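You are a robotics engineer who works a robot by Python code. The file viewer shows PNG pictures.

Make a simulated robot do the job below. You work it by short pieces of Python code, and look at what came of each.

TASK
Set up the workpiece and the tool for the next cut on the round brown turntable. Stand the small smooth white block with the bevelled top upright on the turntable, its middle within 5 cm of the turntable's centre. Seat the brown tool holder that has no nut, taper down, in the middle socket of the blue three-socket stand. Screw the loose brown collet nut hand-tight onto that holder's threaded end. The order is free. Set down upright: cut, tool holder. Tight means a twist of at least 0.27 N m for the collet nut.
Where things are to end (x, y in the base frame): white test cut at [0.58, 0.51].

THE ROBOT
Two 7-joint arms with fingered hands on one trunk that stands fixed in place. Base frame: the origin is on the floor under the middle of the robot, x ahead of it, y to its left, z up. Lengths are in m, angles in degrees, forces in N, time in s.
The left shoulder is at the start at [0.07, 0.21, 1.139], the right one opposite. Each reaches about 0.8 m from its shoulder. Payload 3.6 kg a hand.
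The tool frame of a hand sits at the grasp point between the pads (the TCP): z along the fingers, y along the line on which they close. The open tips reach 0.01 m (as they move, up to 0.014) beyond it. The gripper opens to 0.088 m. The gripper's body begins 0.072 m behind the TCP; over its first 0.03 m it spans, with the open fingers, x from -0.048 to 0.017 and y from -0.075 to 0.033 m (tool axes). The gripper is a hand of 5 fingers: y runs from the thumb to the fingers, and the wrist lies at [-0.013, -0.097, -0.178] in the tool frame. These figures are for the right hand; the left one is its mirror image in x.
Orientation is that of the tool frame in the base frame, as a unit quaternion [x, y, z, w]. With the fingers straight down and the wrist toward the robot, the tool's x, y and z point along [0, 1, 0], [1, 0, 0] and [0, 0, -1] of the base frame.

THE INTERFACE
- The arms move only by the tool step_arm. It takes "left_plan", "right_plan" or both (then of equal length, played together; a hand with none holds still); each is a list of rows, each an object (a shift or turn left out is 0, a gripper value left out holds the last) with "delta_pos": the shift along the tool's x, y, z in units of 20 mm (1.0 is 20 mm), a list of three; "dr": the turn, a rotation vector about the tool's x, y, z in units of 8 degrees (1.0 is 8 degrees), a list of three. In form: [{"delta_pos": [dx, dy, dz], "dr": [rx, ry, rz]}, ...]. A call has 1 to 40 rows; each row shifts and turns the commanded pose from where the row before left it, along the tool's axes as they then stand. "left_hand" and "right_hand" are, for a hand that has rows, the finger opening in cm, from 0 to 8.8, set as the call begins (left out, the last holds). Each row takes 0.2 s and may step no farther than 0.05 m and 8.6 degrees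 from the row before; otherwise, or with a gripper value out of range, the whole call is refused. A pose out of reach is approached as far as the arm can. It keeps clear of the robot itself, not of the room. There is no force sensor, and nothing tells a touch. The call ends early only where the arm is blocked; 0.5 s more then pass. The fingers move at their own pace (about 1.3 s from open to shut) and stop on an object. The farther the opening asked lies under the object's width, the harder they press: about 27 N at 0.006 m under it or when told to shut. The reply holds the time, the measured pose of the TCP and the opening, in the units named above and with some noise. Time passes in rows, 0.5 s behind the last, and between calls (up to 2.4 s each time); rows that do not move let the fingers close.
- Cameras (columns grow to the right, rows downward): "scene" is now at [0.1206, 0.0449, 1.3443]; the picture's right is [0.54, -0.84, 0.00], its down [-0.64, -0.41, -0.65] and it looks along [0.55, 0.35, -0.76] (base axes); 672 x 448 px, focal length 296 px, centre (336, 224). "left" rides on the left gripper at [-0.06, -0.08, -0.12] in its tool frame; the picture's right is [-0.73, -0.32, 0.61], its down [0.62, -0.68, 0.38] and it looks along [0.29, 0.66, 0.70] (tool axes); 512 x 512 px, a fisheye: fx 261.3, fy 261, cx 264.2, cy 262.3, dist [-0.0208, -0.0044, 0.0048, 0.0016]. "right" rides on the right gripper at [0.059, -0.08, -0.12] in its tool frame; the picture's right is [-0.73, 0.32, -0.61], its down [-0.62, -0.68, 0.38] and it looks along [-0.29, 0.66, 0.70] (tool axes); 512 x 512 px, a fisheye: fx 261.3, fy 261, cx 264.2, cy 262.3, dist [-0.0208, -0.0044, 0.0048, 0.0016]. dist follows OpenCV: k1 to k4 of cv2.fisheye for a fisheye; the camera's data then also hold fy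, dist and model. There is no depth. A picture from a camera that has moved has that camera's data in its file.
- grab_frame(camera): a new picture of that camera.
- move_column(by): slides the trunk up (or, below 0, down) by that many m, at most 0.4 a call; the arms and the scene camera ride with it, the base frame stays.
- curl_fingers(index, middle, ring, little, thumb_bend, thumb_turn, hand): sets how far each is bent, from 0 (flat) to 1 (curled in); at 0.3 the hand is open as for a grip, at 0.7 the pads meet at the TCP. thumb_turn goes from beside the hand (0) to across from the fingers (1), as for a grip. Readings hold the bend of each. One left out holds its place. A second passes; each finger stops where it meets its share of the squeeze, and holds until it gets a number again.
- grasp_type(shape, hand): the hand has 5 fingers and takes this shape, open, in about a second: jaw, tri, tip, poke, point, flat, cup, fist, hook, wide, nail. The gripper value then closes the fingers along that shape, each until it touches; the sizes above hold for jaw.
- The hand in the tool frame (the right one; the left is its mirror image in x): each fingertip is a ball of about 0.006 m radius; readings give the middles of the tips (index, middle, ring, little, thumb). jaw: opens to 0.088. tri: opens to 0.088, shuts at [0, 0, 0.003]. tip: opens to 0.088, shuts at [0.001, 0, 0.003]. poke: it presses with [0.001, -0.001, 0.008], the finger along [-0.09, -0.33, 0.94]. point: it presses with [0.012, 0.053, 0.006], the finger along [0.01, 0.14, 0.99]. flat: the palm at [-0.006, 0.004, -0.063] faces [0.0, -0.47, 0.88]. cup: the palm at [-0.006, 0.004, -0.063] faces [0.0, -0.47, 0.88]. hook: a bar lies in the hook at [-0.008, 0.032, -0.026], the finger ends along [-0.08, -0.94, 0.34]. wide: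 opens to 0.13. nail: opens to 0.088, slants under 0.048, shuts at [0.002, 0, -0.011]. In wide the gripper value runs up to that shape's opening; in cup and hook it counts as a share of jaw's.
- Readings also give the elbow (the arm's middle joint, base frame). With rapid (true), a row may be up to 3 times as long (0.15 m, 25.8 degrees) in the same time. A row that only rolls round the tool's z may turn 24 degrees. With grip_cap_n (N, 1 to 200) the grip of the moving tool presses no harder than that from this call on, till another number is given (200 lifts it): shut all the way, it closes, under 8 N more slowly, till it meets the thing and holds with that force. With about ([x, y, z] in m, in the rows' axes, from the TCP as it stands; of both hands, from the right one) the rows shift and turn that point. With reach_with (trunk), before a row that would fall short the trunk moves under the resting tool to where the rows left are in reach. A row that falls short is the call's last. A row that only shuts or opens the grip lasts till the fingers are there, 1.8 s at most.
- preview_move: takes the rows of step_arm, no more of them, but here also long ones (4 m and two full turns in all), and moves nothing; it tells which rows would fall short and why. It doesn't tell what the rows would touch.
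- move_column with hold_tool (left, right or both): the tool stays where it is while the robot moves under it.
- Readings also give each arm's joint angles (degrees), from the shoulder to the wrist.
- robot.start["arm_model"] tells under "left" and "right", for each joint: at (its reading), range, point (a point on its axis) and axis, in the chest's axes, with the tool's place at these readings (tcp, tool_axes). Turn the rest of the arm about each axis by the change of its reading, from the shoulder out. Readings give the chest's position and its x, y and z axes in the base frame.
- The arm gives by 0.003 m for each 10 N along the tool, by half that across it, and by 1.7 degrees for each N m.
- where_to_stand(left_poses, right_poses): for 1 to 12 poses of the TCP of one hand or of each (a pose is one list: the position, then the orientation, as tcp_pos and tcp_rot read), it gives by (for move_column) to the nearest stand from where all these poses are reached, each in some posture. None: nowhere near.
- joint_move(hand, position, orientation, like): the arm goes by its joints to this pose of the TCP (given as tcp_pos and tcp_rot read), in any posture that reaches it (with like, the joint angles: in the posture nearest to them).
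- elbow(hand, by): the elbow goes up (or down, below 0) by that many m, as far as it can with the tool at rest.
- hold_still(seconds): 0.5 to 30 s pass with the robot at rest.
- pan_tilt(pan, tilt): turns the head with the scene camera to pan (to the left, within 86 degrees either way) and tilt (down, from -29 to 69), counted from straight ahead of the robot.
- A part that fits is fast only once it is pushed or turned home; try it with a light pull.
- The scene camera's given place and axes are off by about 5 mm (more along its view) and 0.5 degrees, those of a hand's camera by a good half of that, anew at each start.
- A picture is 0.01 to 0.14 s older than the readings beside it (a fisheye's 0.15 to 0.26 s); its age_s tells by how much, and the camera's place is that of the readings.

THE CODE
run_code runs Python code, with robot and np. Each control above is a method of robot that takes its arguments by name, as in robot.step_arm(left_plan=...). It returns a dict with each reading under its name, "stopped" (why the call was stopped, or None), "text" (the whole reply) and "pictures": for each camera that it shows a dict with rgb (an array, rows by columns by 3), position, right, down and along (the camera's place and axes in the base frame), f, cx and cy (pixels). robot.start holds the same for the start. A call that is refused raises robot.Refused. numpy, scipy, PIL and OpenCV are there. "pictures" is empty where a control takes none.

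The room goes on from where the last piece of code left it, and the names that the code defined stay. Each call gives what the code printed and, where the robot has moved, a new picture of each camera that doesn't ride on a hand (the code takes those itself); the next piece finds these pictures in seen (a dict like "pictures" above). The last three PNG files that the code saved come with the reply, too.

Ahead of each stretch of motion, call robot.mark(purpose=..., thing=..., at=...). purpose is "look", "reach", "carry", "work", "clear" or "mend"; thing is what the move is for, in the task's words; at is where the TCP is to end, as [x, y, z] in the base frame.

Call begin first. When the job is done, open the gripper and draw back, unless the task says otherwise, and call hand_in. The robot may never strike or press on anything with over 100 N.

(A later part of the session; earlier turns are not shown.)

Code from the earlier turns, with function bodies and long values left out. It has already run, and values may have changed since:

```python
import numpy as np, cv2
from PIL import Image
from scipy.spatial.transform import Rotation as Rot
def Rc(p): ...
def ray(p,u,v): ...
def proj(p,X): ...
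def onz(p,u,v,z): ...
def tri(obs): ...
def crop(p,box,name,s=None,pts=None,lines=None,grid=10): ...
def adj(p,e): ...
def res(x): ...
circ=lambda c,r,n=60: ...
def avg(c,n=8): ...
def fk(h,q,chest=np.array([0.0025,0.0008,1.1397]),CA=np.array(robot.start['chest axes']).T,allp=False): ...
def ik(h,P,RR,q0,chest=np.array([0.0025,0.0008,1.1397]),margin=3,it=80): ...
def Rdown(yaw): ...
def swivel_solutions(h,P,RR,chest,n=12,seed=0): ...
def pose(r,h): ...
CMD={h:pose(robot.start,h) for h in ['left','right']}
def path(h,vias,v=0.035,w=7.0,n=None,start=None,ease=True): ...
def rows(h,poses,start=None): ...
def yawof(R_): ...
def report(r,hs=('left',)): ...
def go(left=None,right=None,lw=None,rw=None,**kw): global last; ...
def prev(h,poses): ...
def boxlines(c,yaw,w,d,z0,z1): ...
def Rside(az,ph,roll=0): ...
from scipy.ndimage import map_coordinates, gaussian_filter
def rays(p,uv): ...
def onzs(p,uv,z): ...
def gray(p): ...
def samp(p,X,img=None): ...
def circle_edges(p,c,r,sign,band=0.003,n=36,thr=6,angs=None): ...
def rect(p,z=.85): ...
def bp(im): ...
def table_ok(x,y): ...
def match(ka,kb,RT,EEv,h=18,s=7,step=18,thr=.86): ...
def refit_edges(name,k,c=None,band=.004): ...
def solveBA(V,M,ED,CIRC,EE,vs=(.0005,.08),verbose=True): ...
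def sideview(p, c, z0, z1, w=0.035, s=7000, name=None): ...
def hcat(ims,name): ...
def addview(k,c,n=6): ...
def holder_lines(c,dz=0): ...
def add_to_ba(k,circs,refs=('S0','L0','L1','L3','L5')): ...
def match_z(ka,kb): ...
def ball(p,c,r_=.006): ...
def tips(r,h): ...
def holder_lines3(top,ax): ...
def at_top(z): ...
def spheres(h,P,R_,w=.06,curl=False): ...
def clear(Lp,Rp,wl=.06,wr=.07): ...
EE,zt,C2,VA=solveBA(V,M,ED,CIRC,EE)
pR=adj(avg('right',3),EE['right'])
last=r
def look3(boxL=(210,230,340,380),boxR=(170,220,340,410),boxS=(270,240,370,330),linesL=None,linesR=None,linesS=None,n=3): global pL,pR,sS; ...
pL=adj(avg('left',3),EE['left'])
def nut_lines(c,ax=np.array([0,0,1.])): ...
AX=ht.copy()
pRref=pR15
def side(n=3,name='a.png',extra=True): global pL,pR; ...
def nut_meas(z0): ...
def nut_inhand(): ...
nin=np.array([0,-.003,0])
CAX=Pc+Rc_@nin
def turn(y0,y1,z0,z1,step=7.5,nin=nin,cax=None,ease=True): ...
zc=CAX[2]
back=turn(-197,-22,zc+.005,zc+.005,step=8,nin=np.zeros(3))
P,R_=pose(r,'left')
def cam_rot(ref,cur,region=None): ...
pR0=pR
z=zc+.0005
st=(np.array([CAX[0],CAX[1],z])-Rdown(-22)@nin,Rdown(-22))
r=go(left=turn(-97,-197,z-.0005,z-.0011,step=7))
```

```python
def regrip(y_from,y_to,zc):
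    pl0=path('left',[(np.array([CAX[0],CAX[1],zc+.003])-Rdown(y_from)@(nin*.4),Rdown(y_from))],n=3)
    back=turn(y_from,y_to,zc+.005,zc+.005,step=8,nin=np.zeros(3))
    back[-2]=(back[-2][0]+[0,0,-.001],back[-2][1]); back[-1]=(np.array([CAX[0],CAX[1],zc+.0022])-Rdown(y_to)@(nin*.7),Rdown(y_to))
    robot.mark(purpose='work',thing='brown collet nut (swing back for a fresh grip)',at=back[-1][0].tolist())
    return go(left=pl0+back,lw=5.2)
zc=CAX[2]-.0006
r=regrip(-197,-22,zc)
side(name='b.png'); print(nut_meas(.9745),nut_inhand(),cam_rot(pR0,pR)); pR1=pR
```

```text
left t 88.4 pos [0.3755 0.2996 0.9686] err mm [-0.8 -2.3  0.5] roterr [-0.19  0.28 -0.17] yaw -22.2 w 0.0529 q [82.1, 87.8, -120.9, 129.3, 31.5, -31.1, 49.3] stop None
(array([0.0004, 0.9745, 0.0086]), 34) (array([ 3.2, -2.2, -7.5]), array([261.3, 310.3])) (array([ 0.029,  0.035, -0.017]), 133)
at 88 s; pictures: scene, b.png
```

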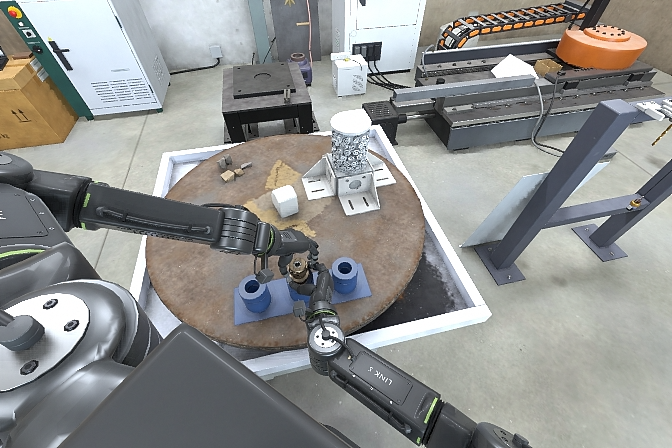

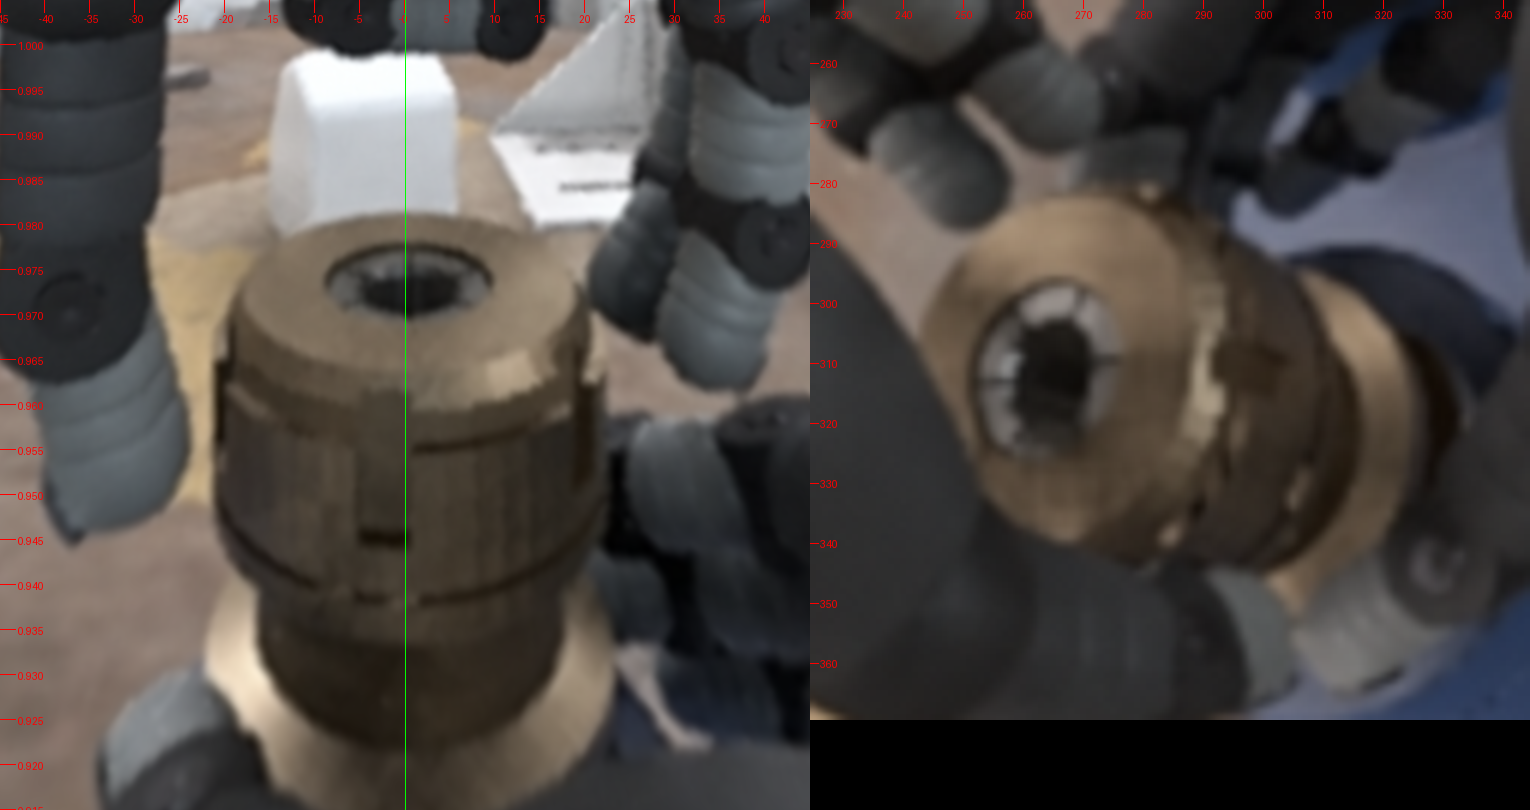

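```python
def unwrap_left(p,name=None):
    # nut's side and the collet's face, in the hand's own angle
    P,R_=pose(last,'left'); uv=nut_inhand()[1]; zt_=.9745+(P[2]-.9685); c=onz(p,*uv,zt_)
    a=np.radians(np.arange(150,290,.25)); d=np.arange(0,.026,.0001)
    dirs=np.outer(np.cos(a),R_[:,0])+np.outer(np.sin(a),R_[:,1])
    X=c+.0205*dirs[None]-d[:,None,None]*np.array([0,0,1.])
    return samp(p,X)
def top_view(p,c,s=14000,w=.024):
    a=np.arange(-w,w,1/s); A_,B_=np.meshgrid(a,a); X=np.stack([c[0]-B_,c[1]-A_,np.full_like(A_,c[2])],-1)
    g_=samp(p,X); return Image.fromarray((255*(g_/np.percentile(g_,99.5)).clip(0,1)**.7).astype(np.uint8)).convert('RGB')
def collet_angle():
    # phase of the collet's six slits in the left camera, base frame
    P,R_=pose(last,'left'); c=onz(pL,*nut_inhand()[1],.9738)
    a=np.radians(np.arange(0,360,1.)); rr=np.array([.006,.0066,.0072])
    X=c+rr[:,None,None]*np.stack([np.cos(a),np.sin(a),0*a],-1)[None]; g_=np.log(samp(pL,X).mean(0)+5); g_-=gaussian_filter(g_,12,mode='wrap')
    out=[]
    for m in (6,8):
        f=(-g_*np.exp(1j*m*a)).sum(); out.append((m,round(np.degrees(np.angle(f))/m,1),round(abs(f)/360,3)))
    return out
robot.mark(purpose='work',thing='brown collet nut (screw on)',at=CAX.tolist())
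z=zc+.0005
st=(np.array([CAX[0],CAX[1],z])-Rdown(-22)@nin,Rdown(-22))
r=go(left=[st]*4,lw=2.8,grip_cap_n=20)
yaw=-22; U=[]
side(name=None); U.append(unwrap_left(pL)); print(collet_angle())
for y1 in [-82,-142,-197]:
    r=go(left=turn(yaw,y1,z,z-.0003,step=7)); yaw=y1; z-=.0003
    side(name='a.png'); U.append(unwrap_left(pL)); tw=cam_rot(pR1,pR)
    print(r['left_fingertips'],r['right_fingertips']); print(tw,collet_angle())
    if abs(tw[0][2])>.12: break
Image.fromarray(np.vstack([(255*(u/np.percentile(u,99)).clip(0,1)).astype(np.uint8) for u in U])).save('b.png')
```

```text
left t 89.8 pos [0.3753 0.3007 0.9673] err mm [-1.9 -0.9  0.9] roterr [-0.03  0.25 -0.17] yaw -22.2 w 0.0308 q [81.9, 87.4, -121.0, 129.0, 31.2, -31.1, 49.6] stop None
[(6, np.float64(-1.3), np.float64(0.005)), (8, np.float64(9.3), np.float64(0.018))]
left t 92.4 pos [0.3726 0.3004 0.9673] err mm [-2.2  0.7  1.2] roterr [ 0.11  0.01 -0.09] yaw -82.1 w 0.0314 q [82.7, 80.1, -115.2, 109.7, 118.5, -42.0, -76.1] stop None
[[-0.0073, 0.0196, 0.0029], [0.0068, 0.0215, 0.0031], [0.0212, -0.004, -0.0554], [0.0316, -0.0049, -0.0601], [-0.0007, -0.0242, 0.002]] [[0.0047, 0.0222, 0.0025], [-0.0093, 0.0267, 0.0054], [-0.0233, 0.04, 0.0005], [-0.0367, 0.0398, -0.0123], [0.0026, -0.0275, 0.0035]]
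(array([ 0.015,  0.043, -0.039]), 103) [(6, np.float64(1.2), np.float64(0.006)), (8, np.float64(-1.6), np.float64(0.02))]
left t 94.9 pos [0.3718 0.3009 0.9681] err mm [-0.2  0.1  2.3] roterr [ 0.41 -0.2  -0.21] yaw -142.2 w 0.0322 q [86.1, 63.1, -116.1, 97.1, 120.0, -75.9, -119.8] stop None
[[-0.0067, 0.0199, 0.0033], [0.0083, 0.0211, 0.0019], [0.0212, -0.004, -0.0554], [0.0316, -0.0049, -0.0601], [-0.0007, -0.0242, 0.002]] [[0.0047, 0.0222, 0.0025], [-0.0089, 0.0278, 0.0045], [-0.0233, 0.04, 0.0005], [-0.0367, 0.0398, -0.0123], [0.0026, -0.0275, 0.0035]]
(array([ 0.05 , -0.002,  0.083]), 84) [(6, np.float64(-22.6), np.float64(0.01)), (8, np.float64(-9.4), np.float64(0.007))]
left t 97.3 pos [0.3725 0.3033 0.968 ] err mm [ 1.  -0.3  2.5] roterr [ 0.07 -0.09  0.26] yaw 163.3 w 0.0314 q [101.3, 45.0, -139.3, 100.8, 111.3, -80.3, -154.2] stop None
[[-0.0064, 0.0212, 0.0025], [0.0081, 0.0214, 0.0029], [0.0212, -0.004, -0.0554], [0.0316, -0.0049, -0.0601], [-0.0014, -0.0247, 0.002]] [[0.005, 0.0216, 0.0035], [-0.0089, 0.0278, 0.0045], [-0.0233, 0.04, 0.0005], [-0.0367, 0.0398, -0.0123], [0.0026, -0.0275, 0.0035]]
(array([-0.005, -0.113, -0.019]), 89) [(6, np.float64(-28.7), np.float64(0.013)), (8, np.float64(-18.2), np.float64(0.013))]
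at 97 s; pictures: scene, a.png, b.png
```

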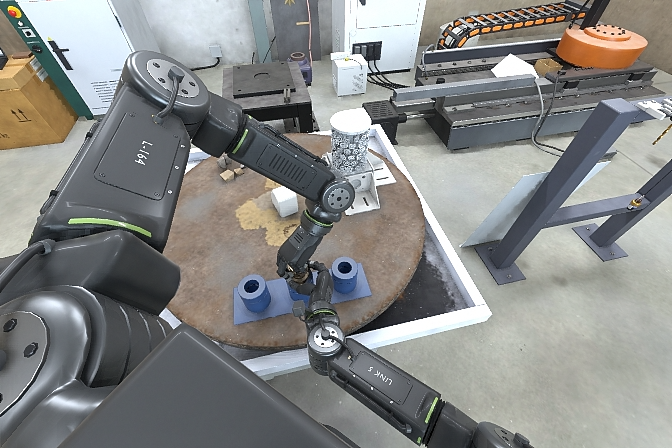

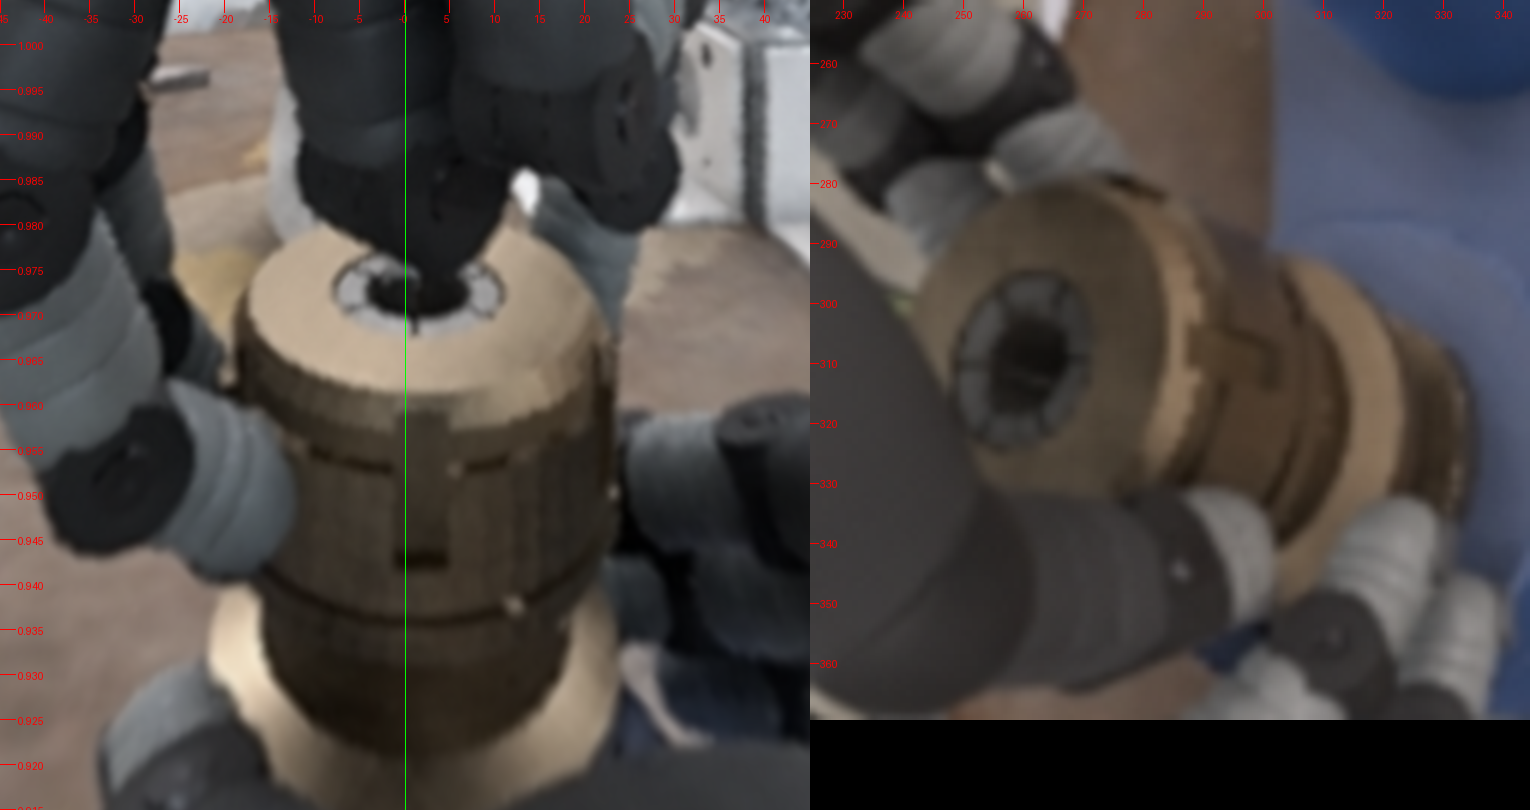

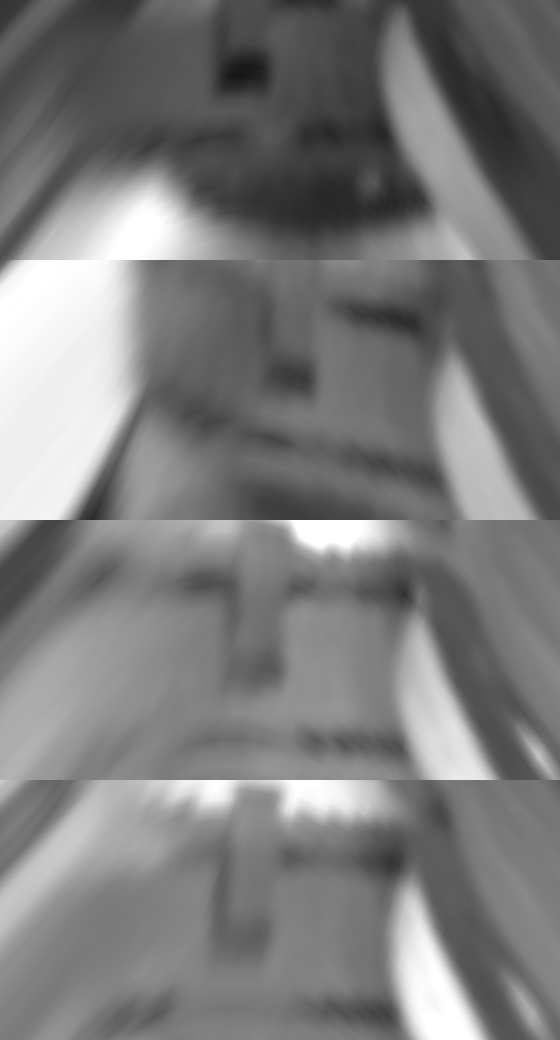

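```python
zc=CAX[2]-.0012
r=regrip(-197,-22,zc)
im0=side(name=None); print(nut_meas(.974),cam_rot(pR0,pR)); pR1=pR
robot.mark(purpose='work',thing='brown collet nut (tighten)',at=CAX.tolist())
z=zc+.0005
st=(np.array([CAX[0],CAX[1],z])-Rdown(-22)@nin,Rdown(-22))
r=go(left=[st]*4,lw=2.8,grip_cap_n=22)
im1=side(name=None); cl=[crop(pL,(225,250,345,370),None,s=6)]; print(cam_rot(pR1,pR))
r=go(left=turn(-22,-57,z,z-.0002,step=6)); yaw=-57; z-=.0002
im2=side(name=None); cl.append(crop(pL,(225,250,345,370),None,s=6)); print(cam_rot(pR1,pR)); print(r['left_fingertips'],r['right_fingertips'])
hcat([im1,im2],'a.png'); hcat(cl,'b.png')
```

```text
left t 103.1 pos [0.3755 0.2999 0.9705] err mm [-0.8 -2.   3. ] roterr [ 0.03 -0.25 -0.17] yaw -22.2 w 0.0512 q [82.1, 88.0, -120.8, 129.5, 31.1, -31.0, 49.3] stop None
(array([0.0017, 0.9741, 0.008 ]), 31) (array([-0.004,  0.006, -0.009]), 124)
left t 104.4 pos [0.3754 0.3015 0.9691] err mm [-1.8 -0.1  3.3] roterr [-0.03 -0.16 -0.33] yaw -22.3 w 0.0312 q [82.0, 87.9, -120.8, 129.4, 31.0, -31.2, 49.4] stop None
(array([0.056, 0.064, 0.04 ]), 116)
left t 106.4 pos [0.3773 0.2993 0.9694] err mm [ 1.3 -0.9  3.8] roterr [ 0.14 -0.08  0.24] yaw -56.8 w 0.0315 q [85.1, 85.7, -119.4, 118.4, 96.6, -27.1, -38.1] stop None
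(array([-0.002,  0.007, -0.247]), 101)
[[-0.0067, 0.0227, 0.0034], [0.008, 0.0218, 0.0024], [0.0204, -0.0038, -0.0549], [0.0311, -0.004, -0.0586], [-0.0024, -0.0231, 0.0021]] [[0.0052, 0.0215, 0.0024], [-0.0089, 0.0269, 0.0046], [-0.0233, 0.04, 0.0005], [-0.0367, 0.0398, -0.0123], [0.0048, -0.0269, 0.0032]]
at 106 s; pictures: scene, a.png, b.png
```

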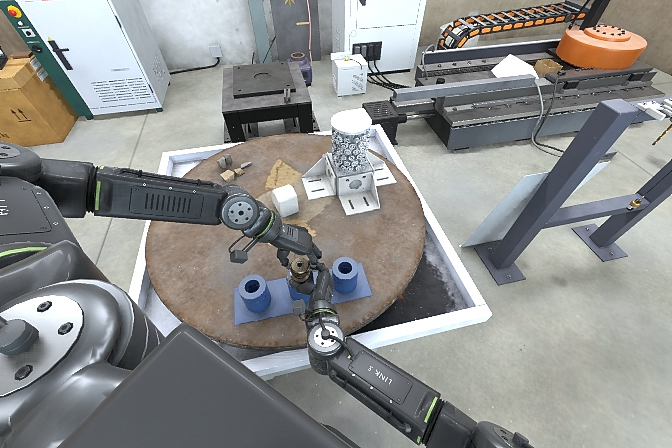

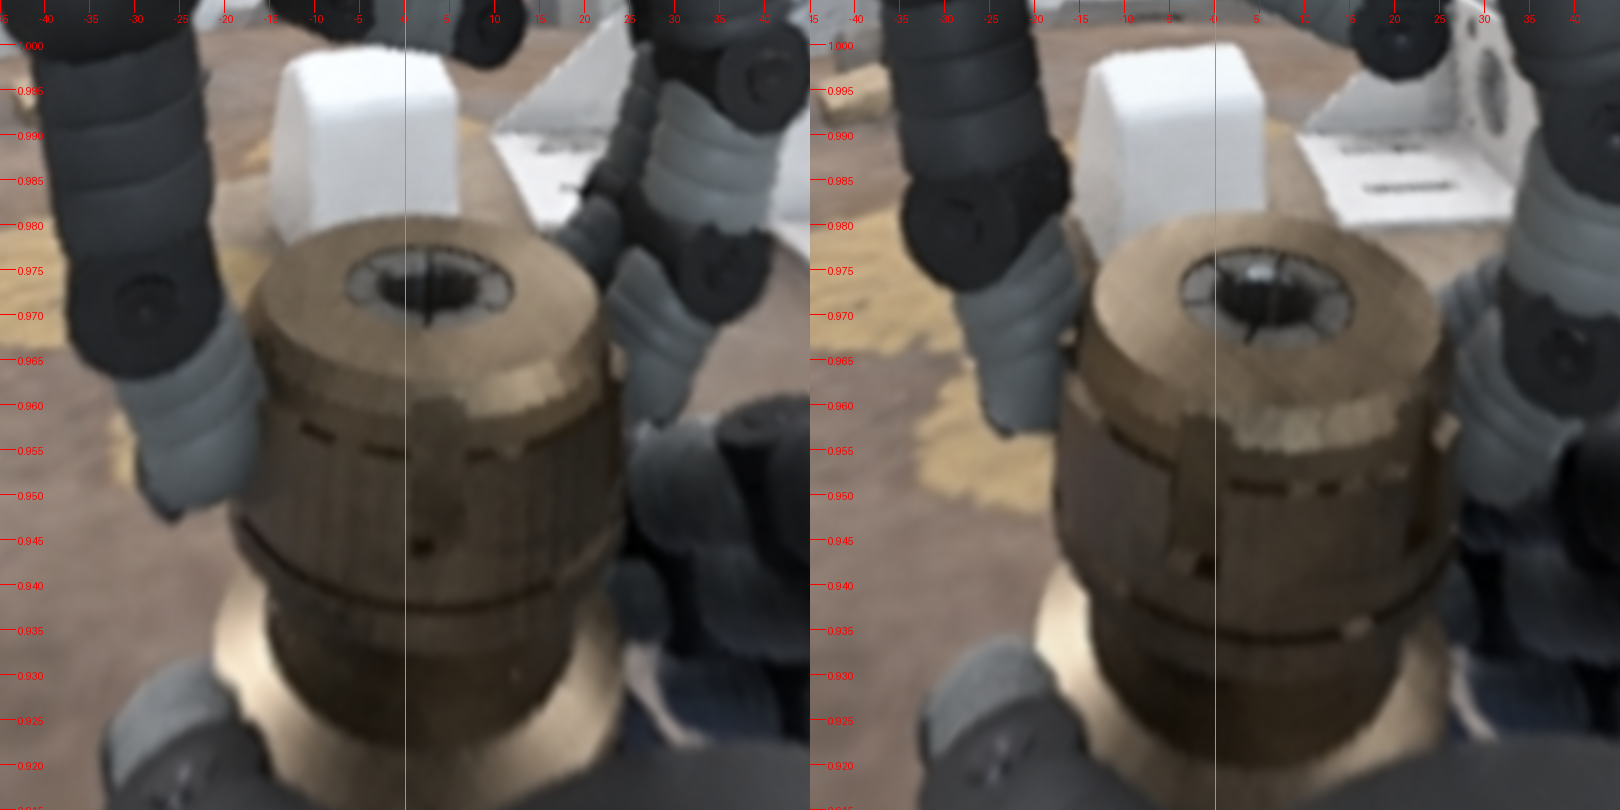

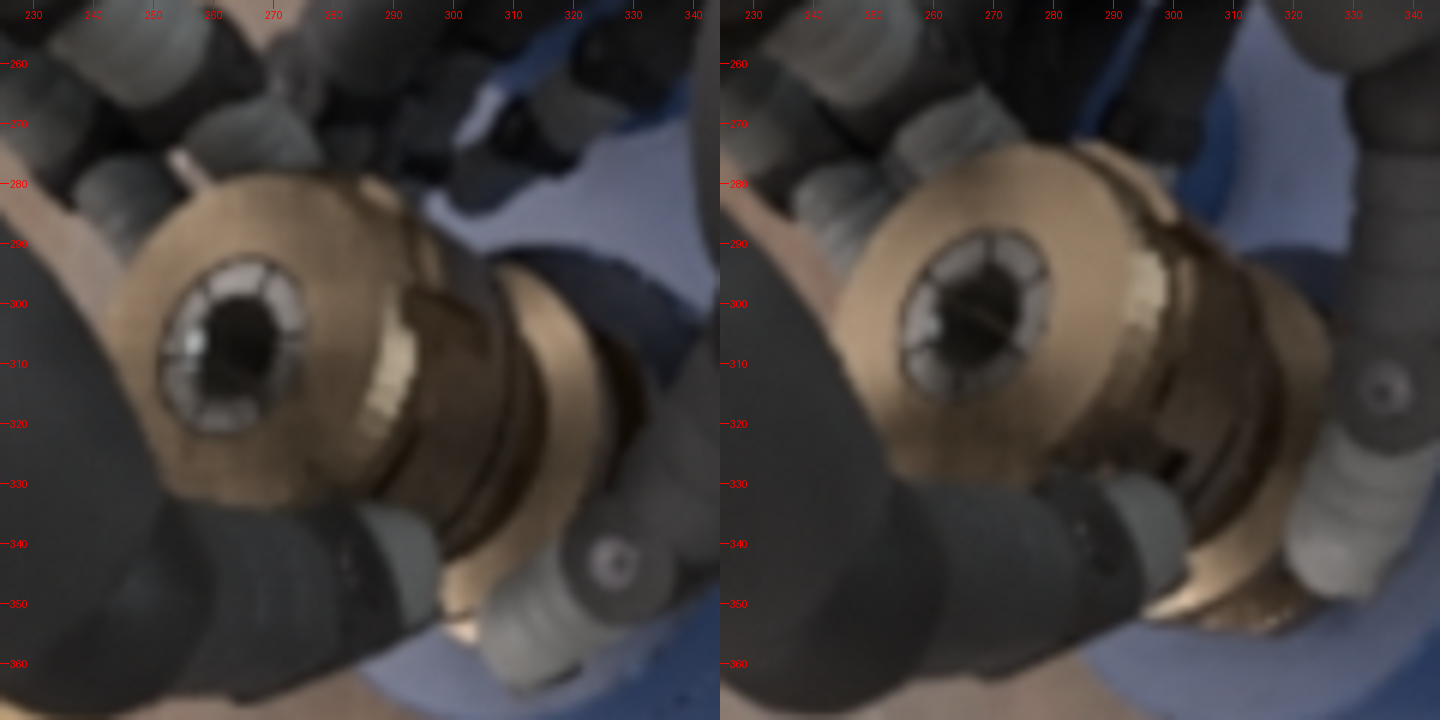

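```python
print(last['text'])
sS=adj(avg('scene',4),EE['scene'])
crop(pR,(110,170,350,420),'a.png',s=4,lines=[ball(pR,t) for t in tips(last,'right')[[0,1,4]]])
crop(pL,(220,200,420,400),'b.png',s=5)
crop(sS,(270,230,350,310),'c.png',s=12)
print(tips(last,'left')-[*AX[:2],0]); print(tips(last,'right')-[*AX[:2],0])
```

```text
t: 106.4
left_tcp_pos: [0.3773, 0.2993, 0.9694]
left_tcp_rot: [0.958, 0.286, 0.001, -0.001]
left_grip_width: 0.0315
left_shape: tri
left_bend: [0.55, 0.56, 1.0, 1.0, 0.55, 1.0]
left_fingertips: [[-0.0067, 0.0227, 0.0034], [0.008, 0.0218, 0.0024], [0.0204, -0.0038, -0.0549], [0.0311, -0.004, -0.0586], [-0.0024, -0.0231, 0.0021]]
left_joint angles: [85.1, 85.7, -119.4, 118.4, 96.6, -27.1, -38.1]
left_elbow: [0.1178, 0.5131, 1.3021]
right_tcp_pos: [0.377, 0.3046, 0.935]
right_tcp_rot: [0.62, 0.536, 0.435, -0.373]
right_grip_width: 0.0335
right_shape: fingers
right_bend: [0.56, 0.5, 0.39, 0.4, 0.5, 0.97]
right_fingertips: [[0.0052, 0.0215, 0.0024], [-0.0089, 0.0269, 0.0046], [-0.0233, 0.04, 0.0005], [-0.0367, 0.0398, -0.0123], [0.0048, -0.0269, 0.0032]]
right_joint angles: [30.3, -9.0, -92.0, 70.1, -47.1, -42.5, 165.8]
right_elbow: [0.2192, -0.1314, 1.0618]
left joints allow a turn about the tool's z of: [180.0, 0.0]
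trunk travel left (down, up): [-0.855, 0.085]
chest position: [0.0024, 0.0033, 1.3186]
chest axes: [[1.0, 0.0, -0.0028], [0.0, 1.0, -0.0029], [0.0028, 0.0029, 1.0]]
head pan, tilt: [32.4, 49.1]
[[ 0.0094 -0.0275  0.966 ]
 [ 0.0212 -0.0187  0.967 ]
 [ 0.0175  0.0094  1.0244]
 [ 0.0263  0.0154  1.0281]
 [-0.0121  0.0132  0.9673]]
[[ 0.0241  0.0013  0.9391]
 [ 0.0291 -0.0022  0.9252]
 [ 0.0408 -0.0129  0.9131]
 [ 0.0382 -0.0293  0.9049]
 [-0.0237  0.009   0.9383]]
at 106 s; pictures: a.png, b.png, c.png
```

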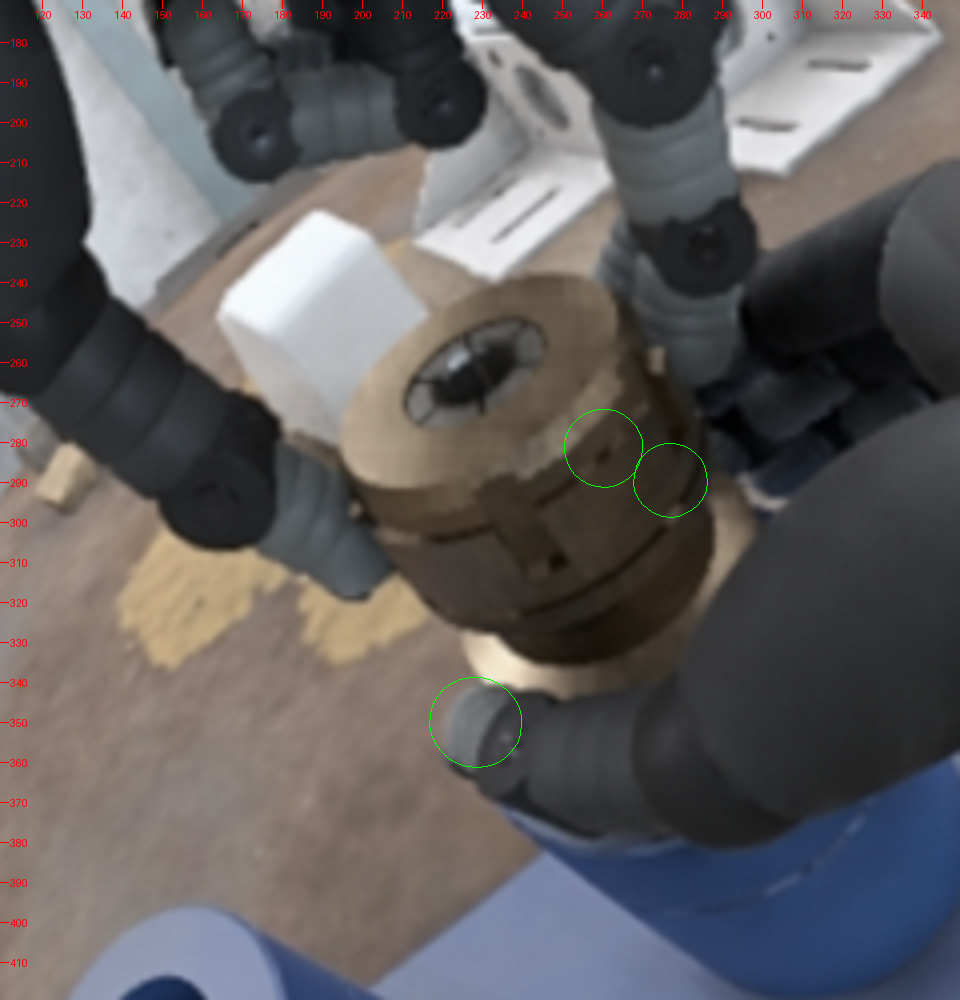

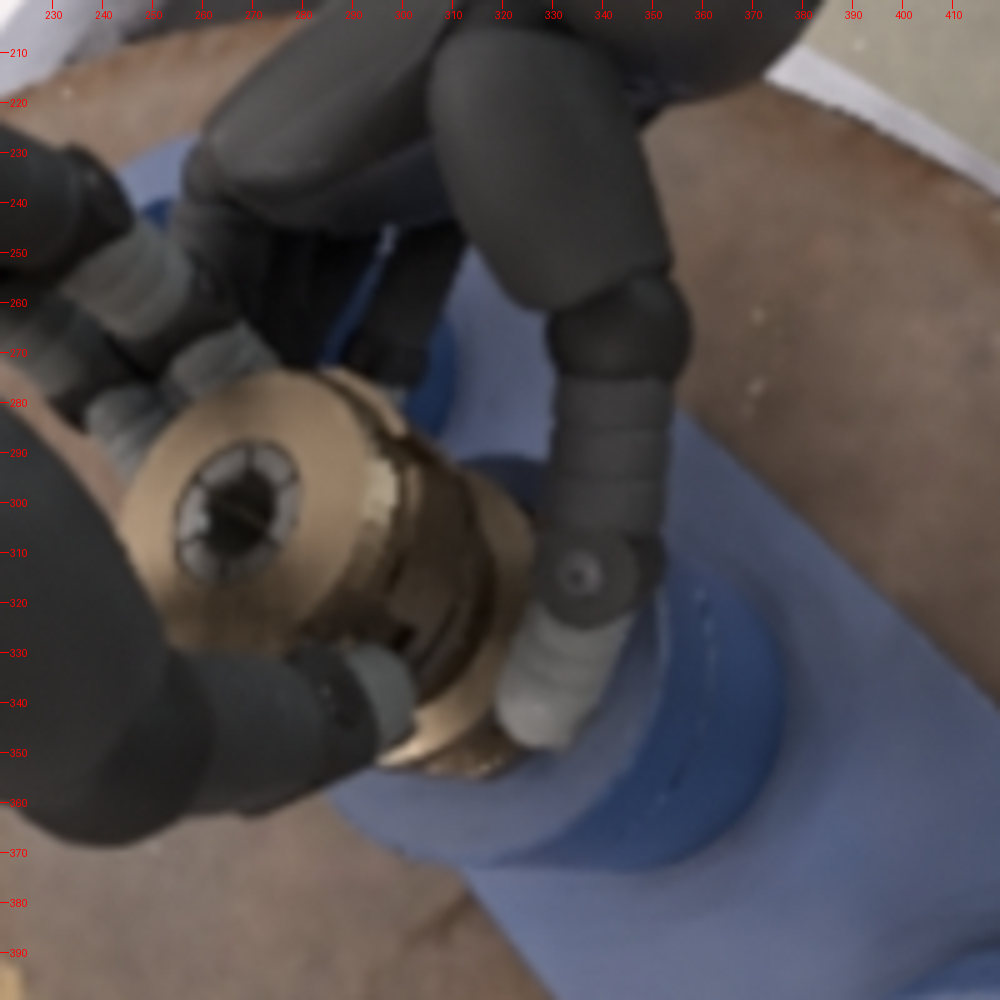

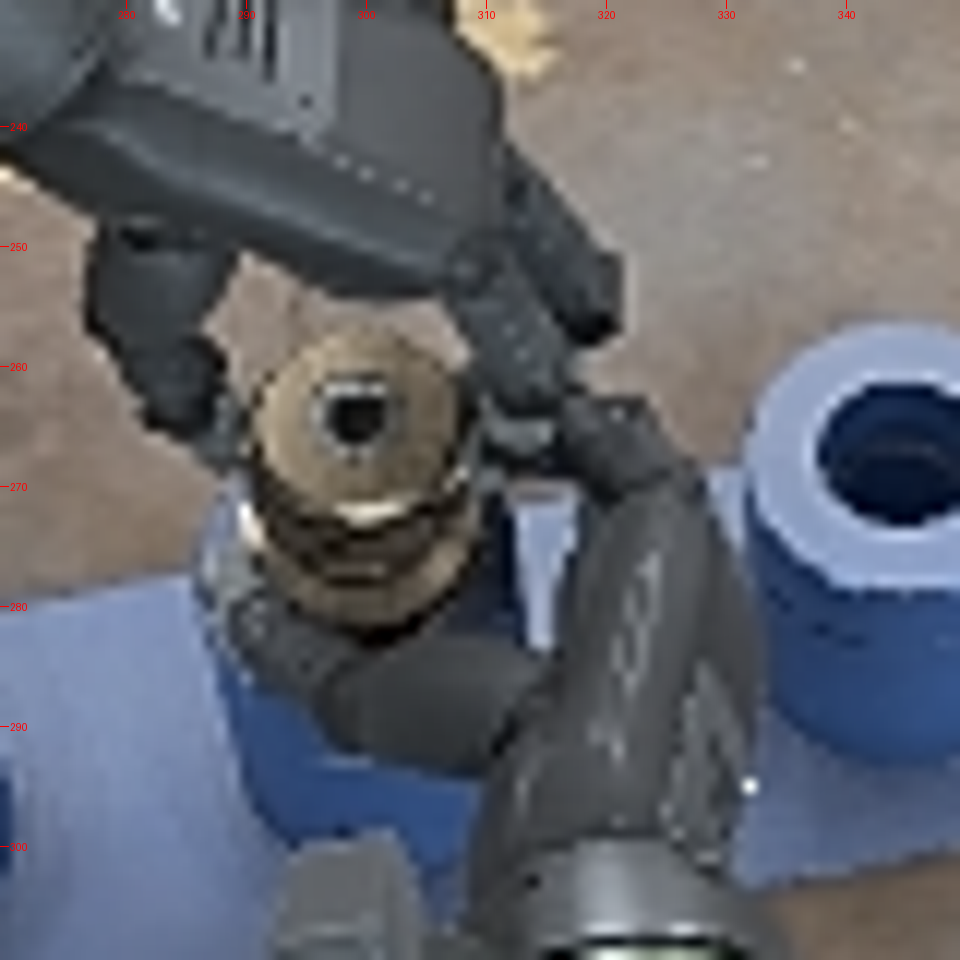

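```python
r=robot.curl_fingers(index=.65,middle=.62,thumb_bend=.62,hand='right'); last=r; report(r,['left','right'])
print(r['left_fingertips'],r['right_fingertips'],r['right_bend'])
im1=side(name=None); cl=[crop(pL,(225,250,345,370),None,s=6)]; print(cam_rot(pR1,pR))
r=go(left=[CMD['left']]*2,lw=2.2,grip_cap_n=200)
print(r['left_fingertips'],r['right_fingertips'],r['right_bend'])
im2=side(name=None); cl.append(crop(pL,(225,250,345,370),None,s=6)); print(cam_rot(pR1,pR))
hcat([im1,im2],'a.png'); hcat(cl,'b.png')
```

```text
left t 107.8 pos [0.3768 0.2988 0.9691] err mm [ 0.8 -1.4  3.5] roterr [-0.08 -0.14  0.1 ] yaw -56.9 w 0.0317 q [85.0, 85.6, -119.5, 118.2, 97.0, -27.1, -38.7] stop None
right t 107.8 pos [0.3767 0.3048 0.9365] err mm [ 2.  -0.5  2.6] roterr [-0.11 -0.26 -0.11] yaw -8.1 w 0.0309 q [30.3, -8.8, -92.1, 70.3, -47.1, -42.4, 165.8] stop None
[[-0.008, 0.0221, 0.0026], [0.0076, 0.0222, 0.0019], [0.0204, -0.0038, -0.0549], [0.0311, -0.004, -0.0586], [0.0022, -0.024, 0.0018]] [[0.0057, 0.0211, 0.0065], [-0.0083, 0.0269, 0.0055], [-0.0233, 0.04, 0.0005], [-0.0367, 0.0398, -0.0123], [0.0031, -0.0247, 0.0058]] [0.53, 0.49, 0.39, 0.4, 0.61, 0.98]
(array([ 0.02 , -0.106, -0.102]), 101)
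left t 108.5 pos [0.3769 0.299  0.9691] err mm [ 0.9 -1.2  3.5] roterr [-0.04 -0.25 -0.01] yaw -57.0 w 0.029 q [85.0, 85.6, -119.4, 118.2, 97.1, -27.1, -38.9] stop None
[[-0.0075, 0.0209, 0.0032], [0.0093, 0.0196, 0.0019], [0.0204, -0.0038, -0.0549], [0.0311, -0.004, -0.0586], [0.0022, -0.024, 0.0018]] [[0.007, 0.0213, 0.0067], [-0.0083, 0.0269, 0.0055], [-0.0233, 0.04, 0.0005], [-0.0367, 0.0398, -0.0123], [0.0031, -0.0247, 0.0058]] [0.51, 0.49, 0.39, 0.4, 0.63, 0.98]
(array([ 0.055, -0.079, -0.066]), 108)
at 109 s; pictures: scene, a.png, b.png
```

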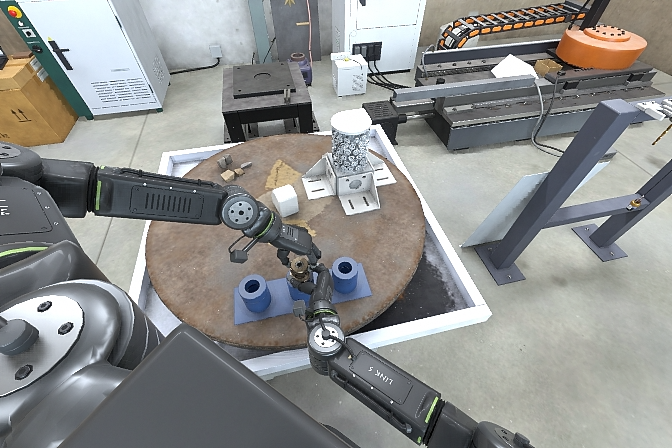

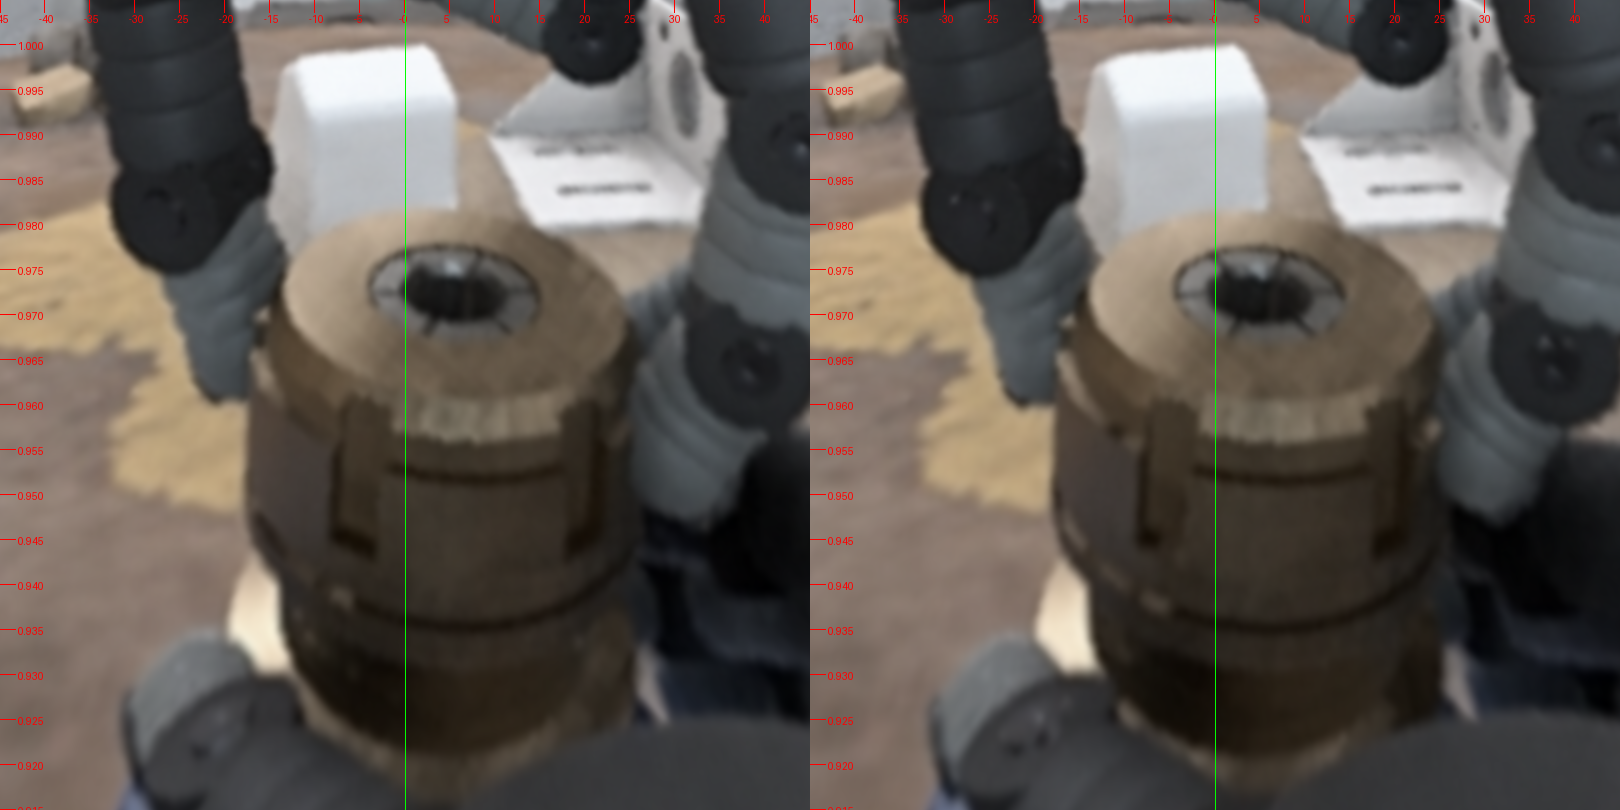

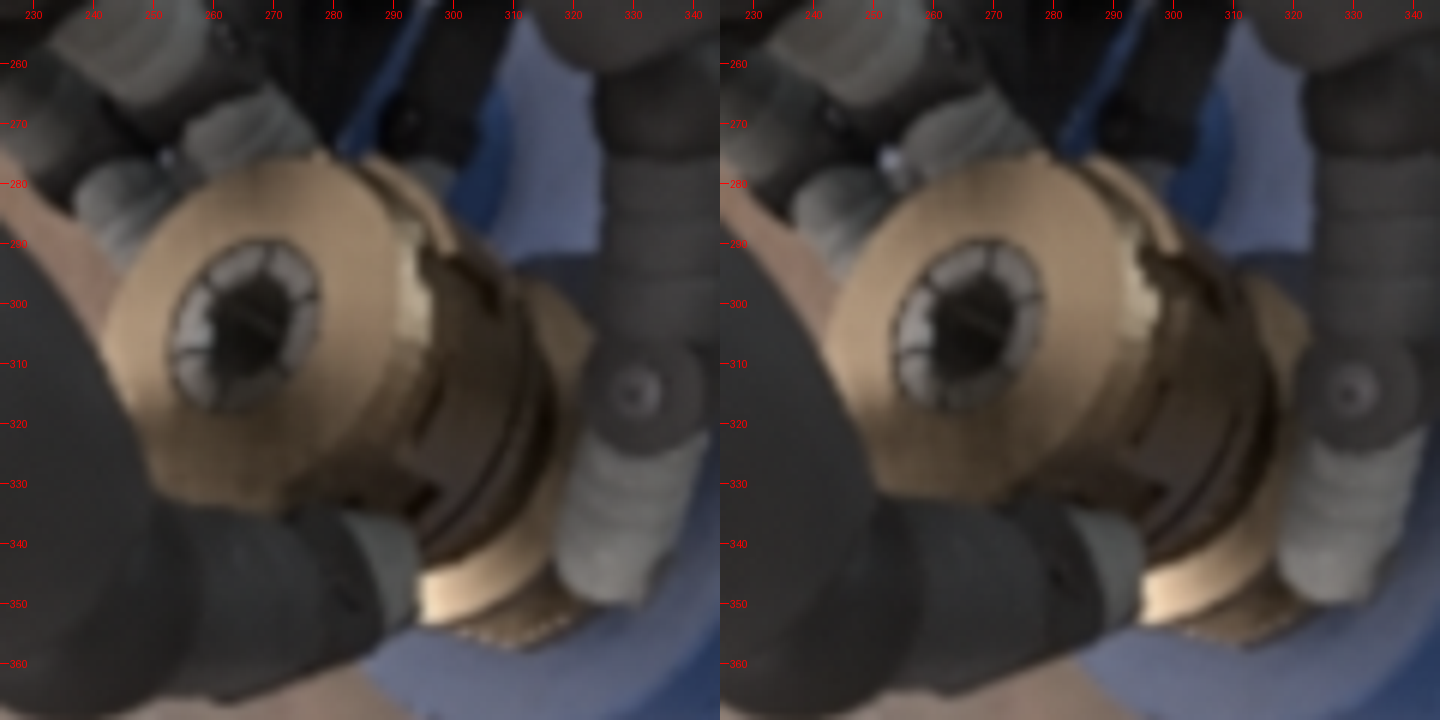

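```python
imA=im2; clA=cl[-1]
r=go(left=turn(-57,-77,z,z,step=4)); yaw=-77
print(r['left_fingertips'],r['right_fingertips'],r['right_bend']); report(r,['right'])
im2=side(name=None); cl=[clA,crop(pL,(225,250,345,370),None,s=6)]; print(cam_rot(pR1,pR))
hcat([imA,im2],'a.png'); hcat(cl,'b.png')
```

```text
left t 110.3 pos [0.3773 0.2992 0.9693] err mm [ 2.2 -0.6  3.7] roterr [-0.21 -0.14  0.1 ] yaw -76.9 w 0.0271 q [82.9, 81.5, -115.4, 111.2, 116.8, -38.9, -70.8] stop None
[[-0.0063, 0.0224, 0.0025], [0.0093, 0.0196, 0.0019], [0.0204, -0.0038, -0.0549], [0.0311, -0.004, -0.0586], [-0.001, -0.0233, 0.0017]] [[0.007, 0.0208, 0.0073], [-0.0083, 0.0269, 0.0055], [-0.0233, 0.04, 0.0005], [-0.0367, 0.0398, -0.0123], [0.0031, -0.0244, 0.0042]] [0.51, 0.49, 0.39, 0.4, 0.63, 0.98]
right t 110.3 pos [0.3769 0.3052 0.9366] err mm [ 2.2 -0.1  2.7] roterr [ 0.06 -0.36 -0.26] yaw -8.3 w 0.0312 q [30.3, -8.9, -92.1, 70.3, -47.2, -42.5, 165.8] stop None
(array([ 0.034, -0.116, -0.191]), 91)
at 110 s; pictures: scene, a.png, b.png
```

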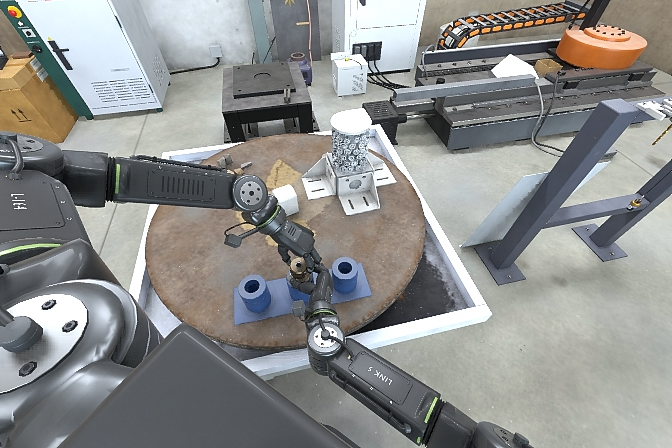

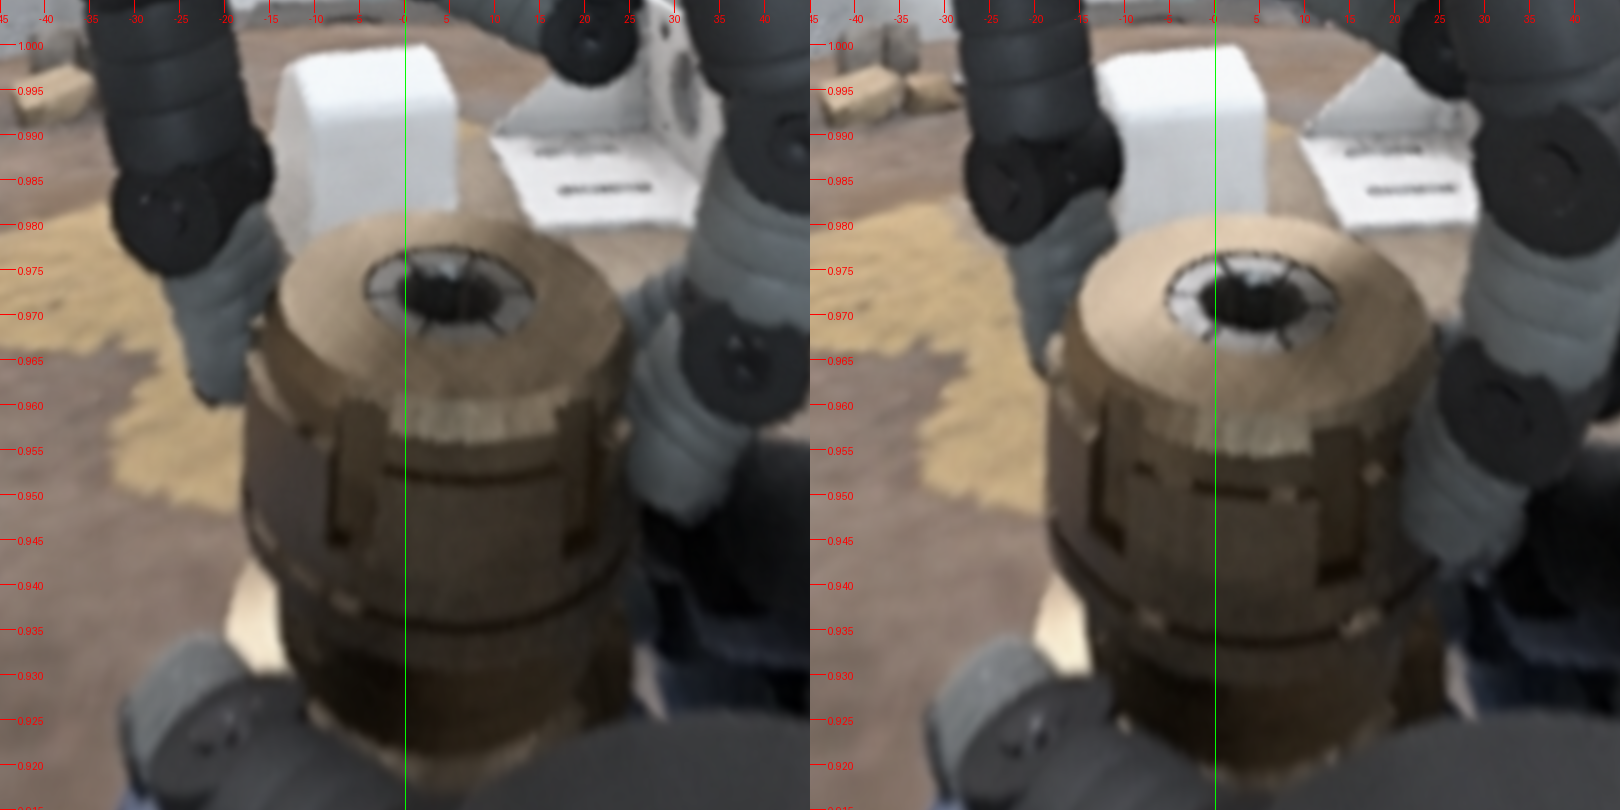

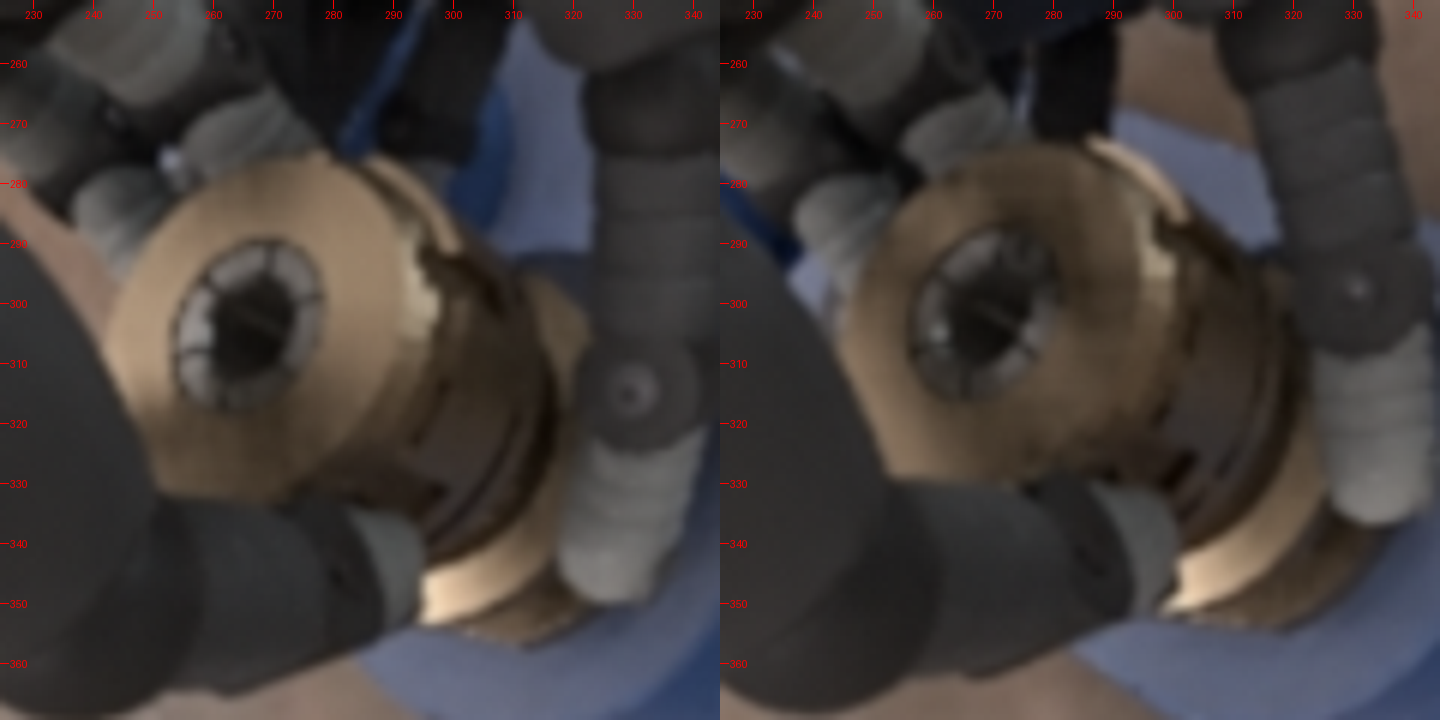

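```python
imA=im2; clA=cl[-1]
r=go(left=turn(-77,-97,z,z,step=4)); yaw=-97
print(r['left_fingertips'],r['right_fingertips'],r['right_bend']); report(r,['right'])
im2=side(name=None); cl=[clA,crop(pL,(225,250,345,370),None,s=6)]; print(cam_rot(pR1,pR))
hcat([imA,im2],'a.png'); hcat(cl,'b.png')
```

```text
left t 111.9 pos [0.3767 0.2986 0.9703] err mm [ 2.7 -1.1  4.7] roterr [-0.01 -0.23  0.23] yaw -96.8 w 0.027 q [84.2, 76.1, -115.3, 105.5, 122.8, -51.5, -89.5] stop None
[[-0.0063, 0.0224, 0.0025], [0.0082, 0.0202, 0.0032], [0.0204, -0.0038, -0.0549], [0.0311, -0.004, -0.0586], [0.0, -0.0237, 0.002]] [[0.0078, 0.02, 0.0071], [-0.0083, 0.0269, 0.0055], [-0.0233, 0.04, 0.0005], [-0.0367, 0.0398, -0.0123], [0.0031, -0.0244, 0.0042]] [0.52, 0.49, 0.39, 0.4, 0.63, 0.98]
right t 111.9 pos [0.377  0.3044 0.9347] err mm [ 2.3 -0.9  0.8] roterr [ 0.06 -0.36 -0.26] yaw -8.3 w 0.0302 q [30.3, -8.9, -92.1, 70.3, -47.2, -42.5, 165.8] stop None
(array([ 0.061, -0.098, -0.191]), 86)
at 112 s; pictures: scene, a.png, b.png
```

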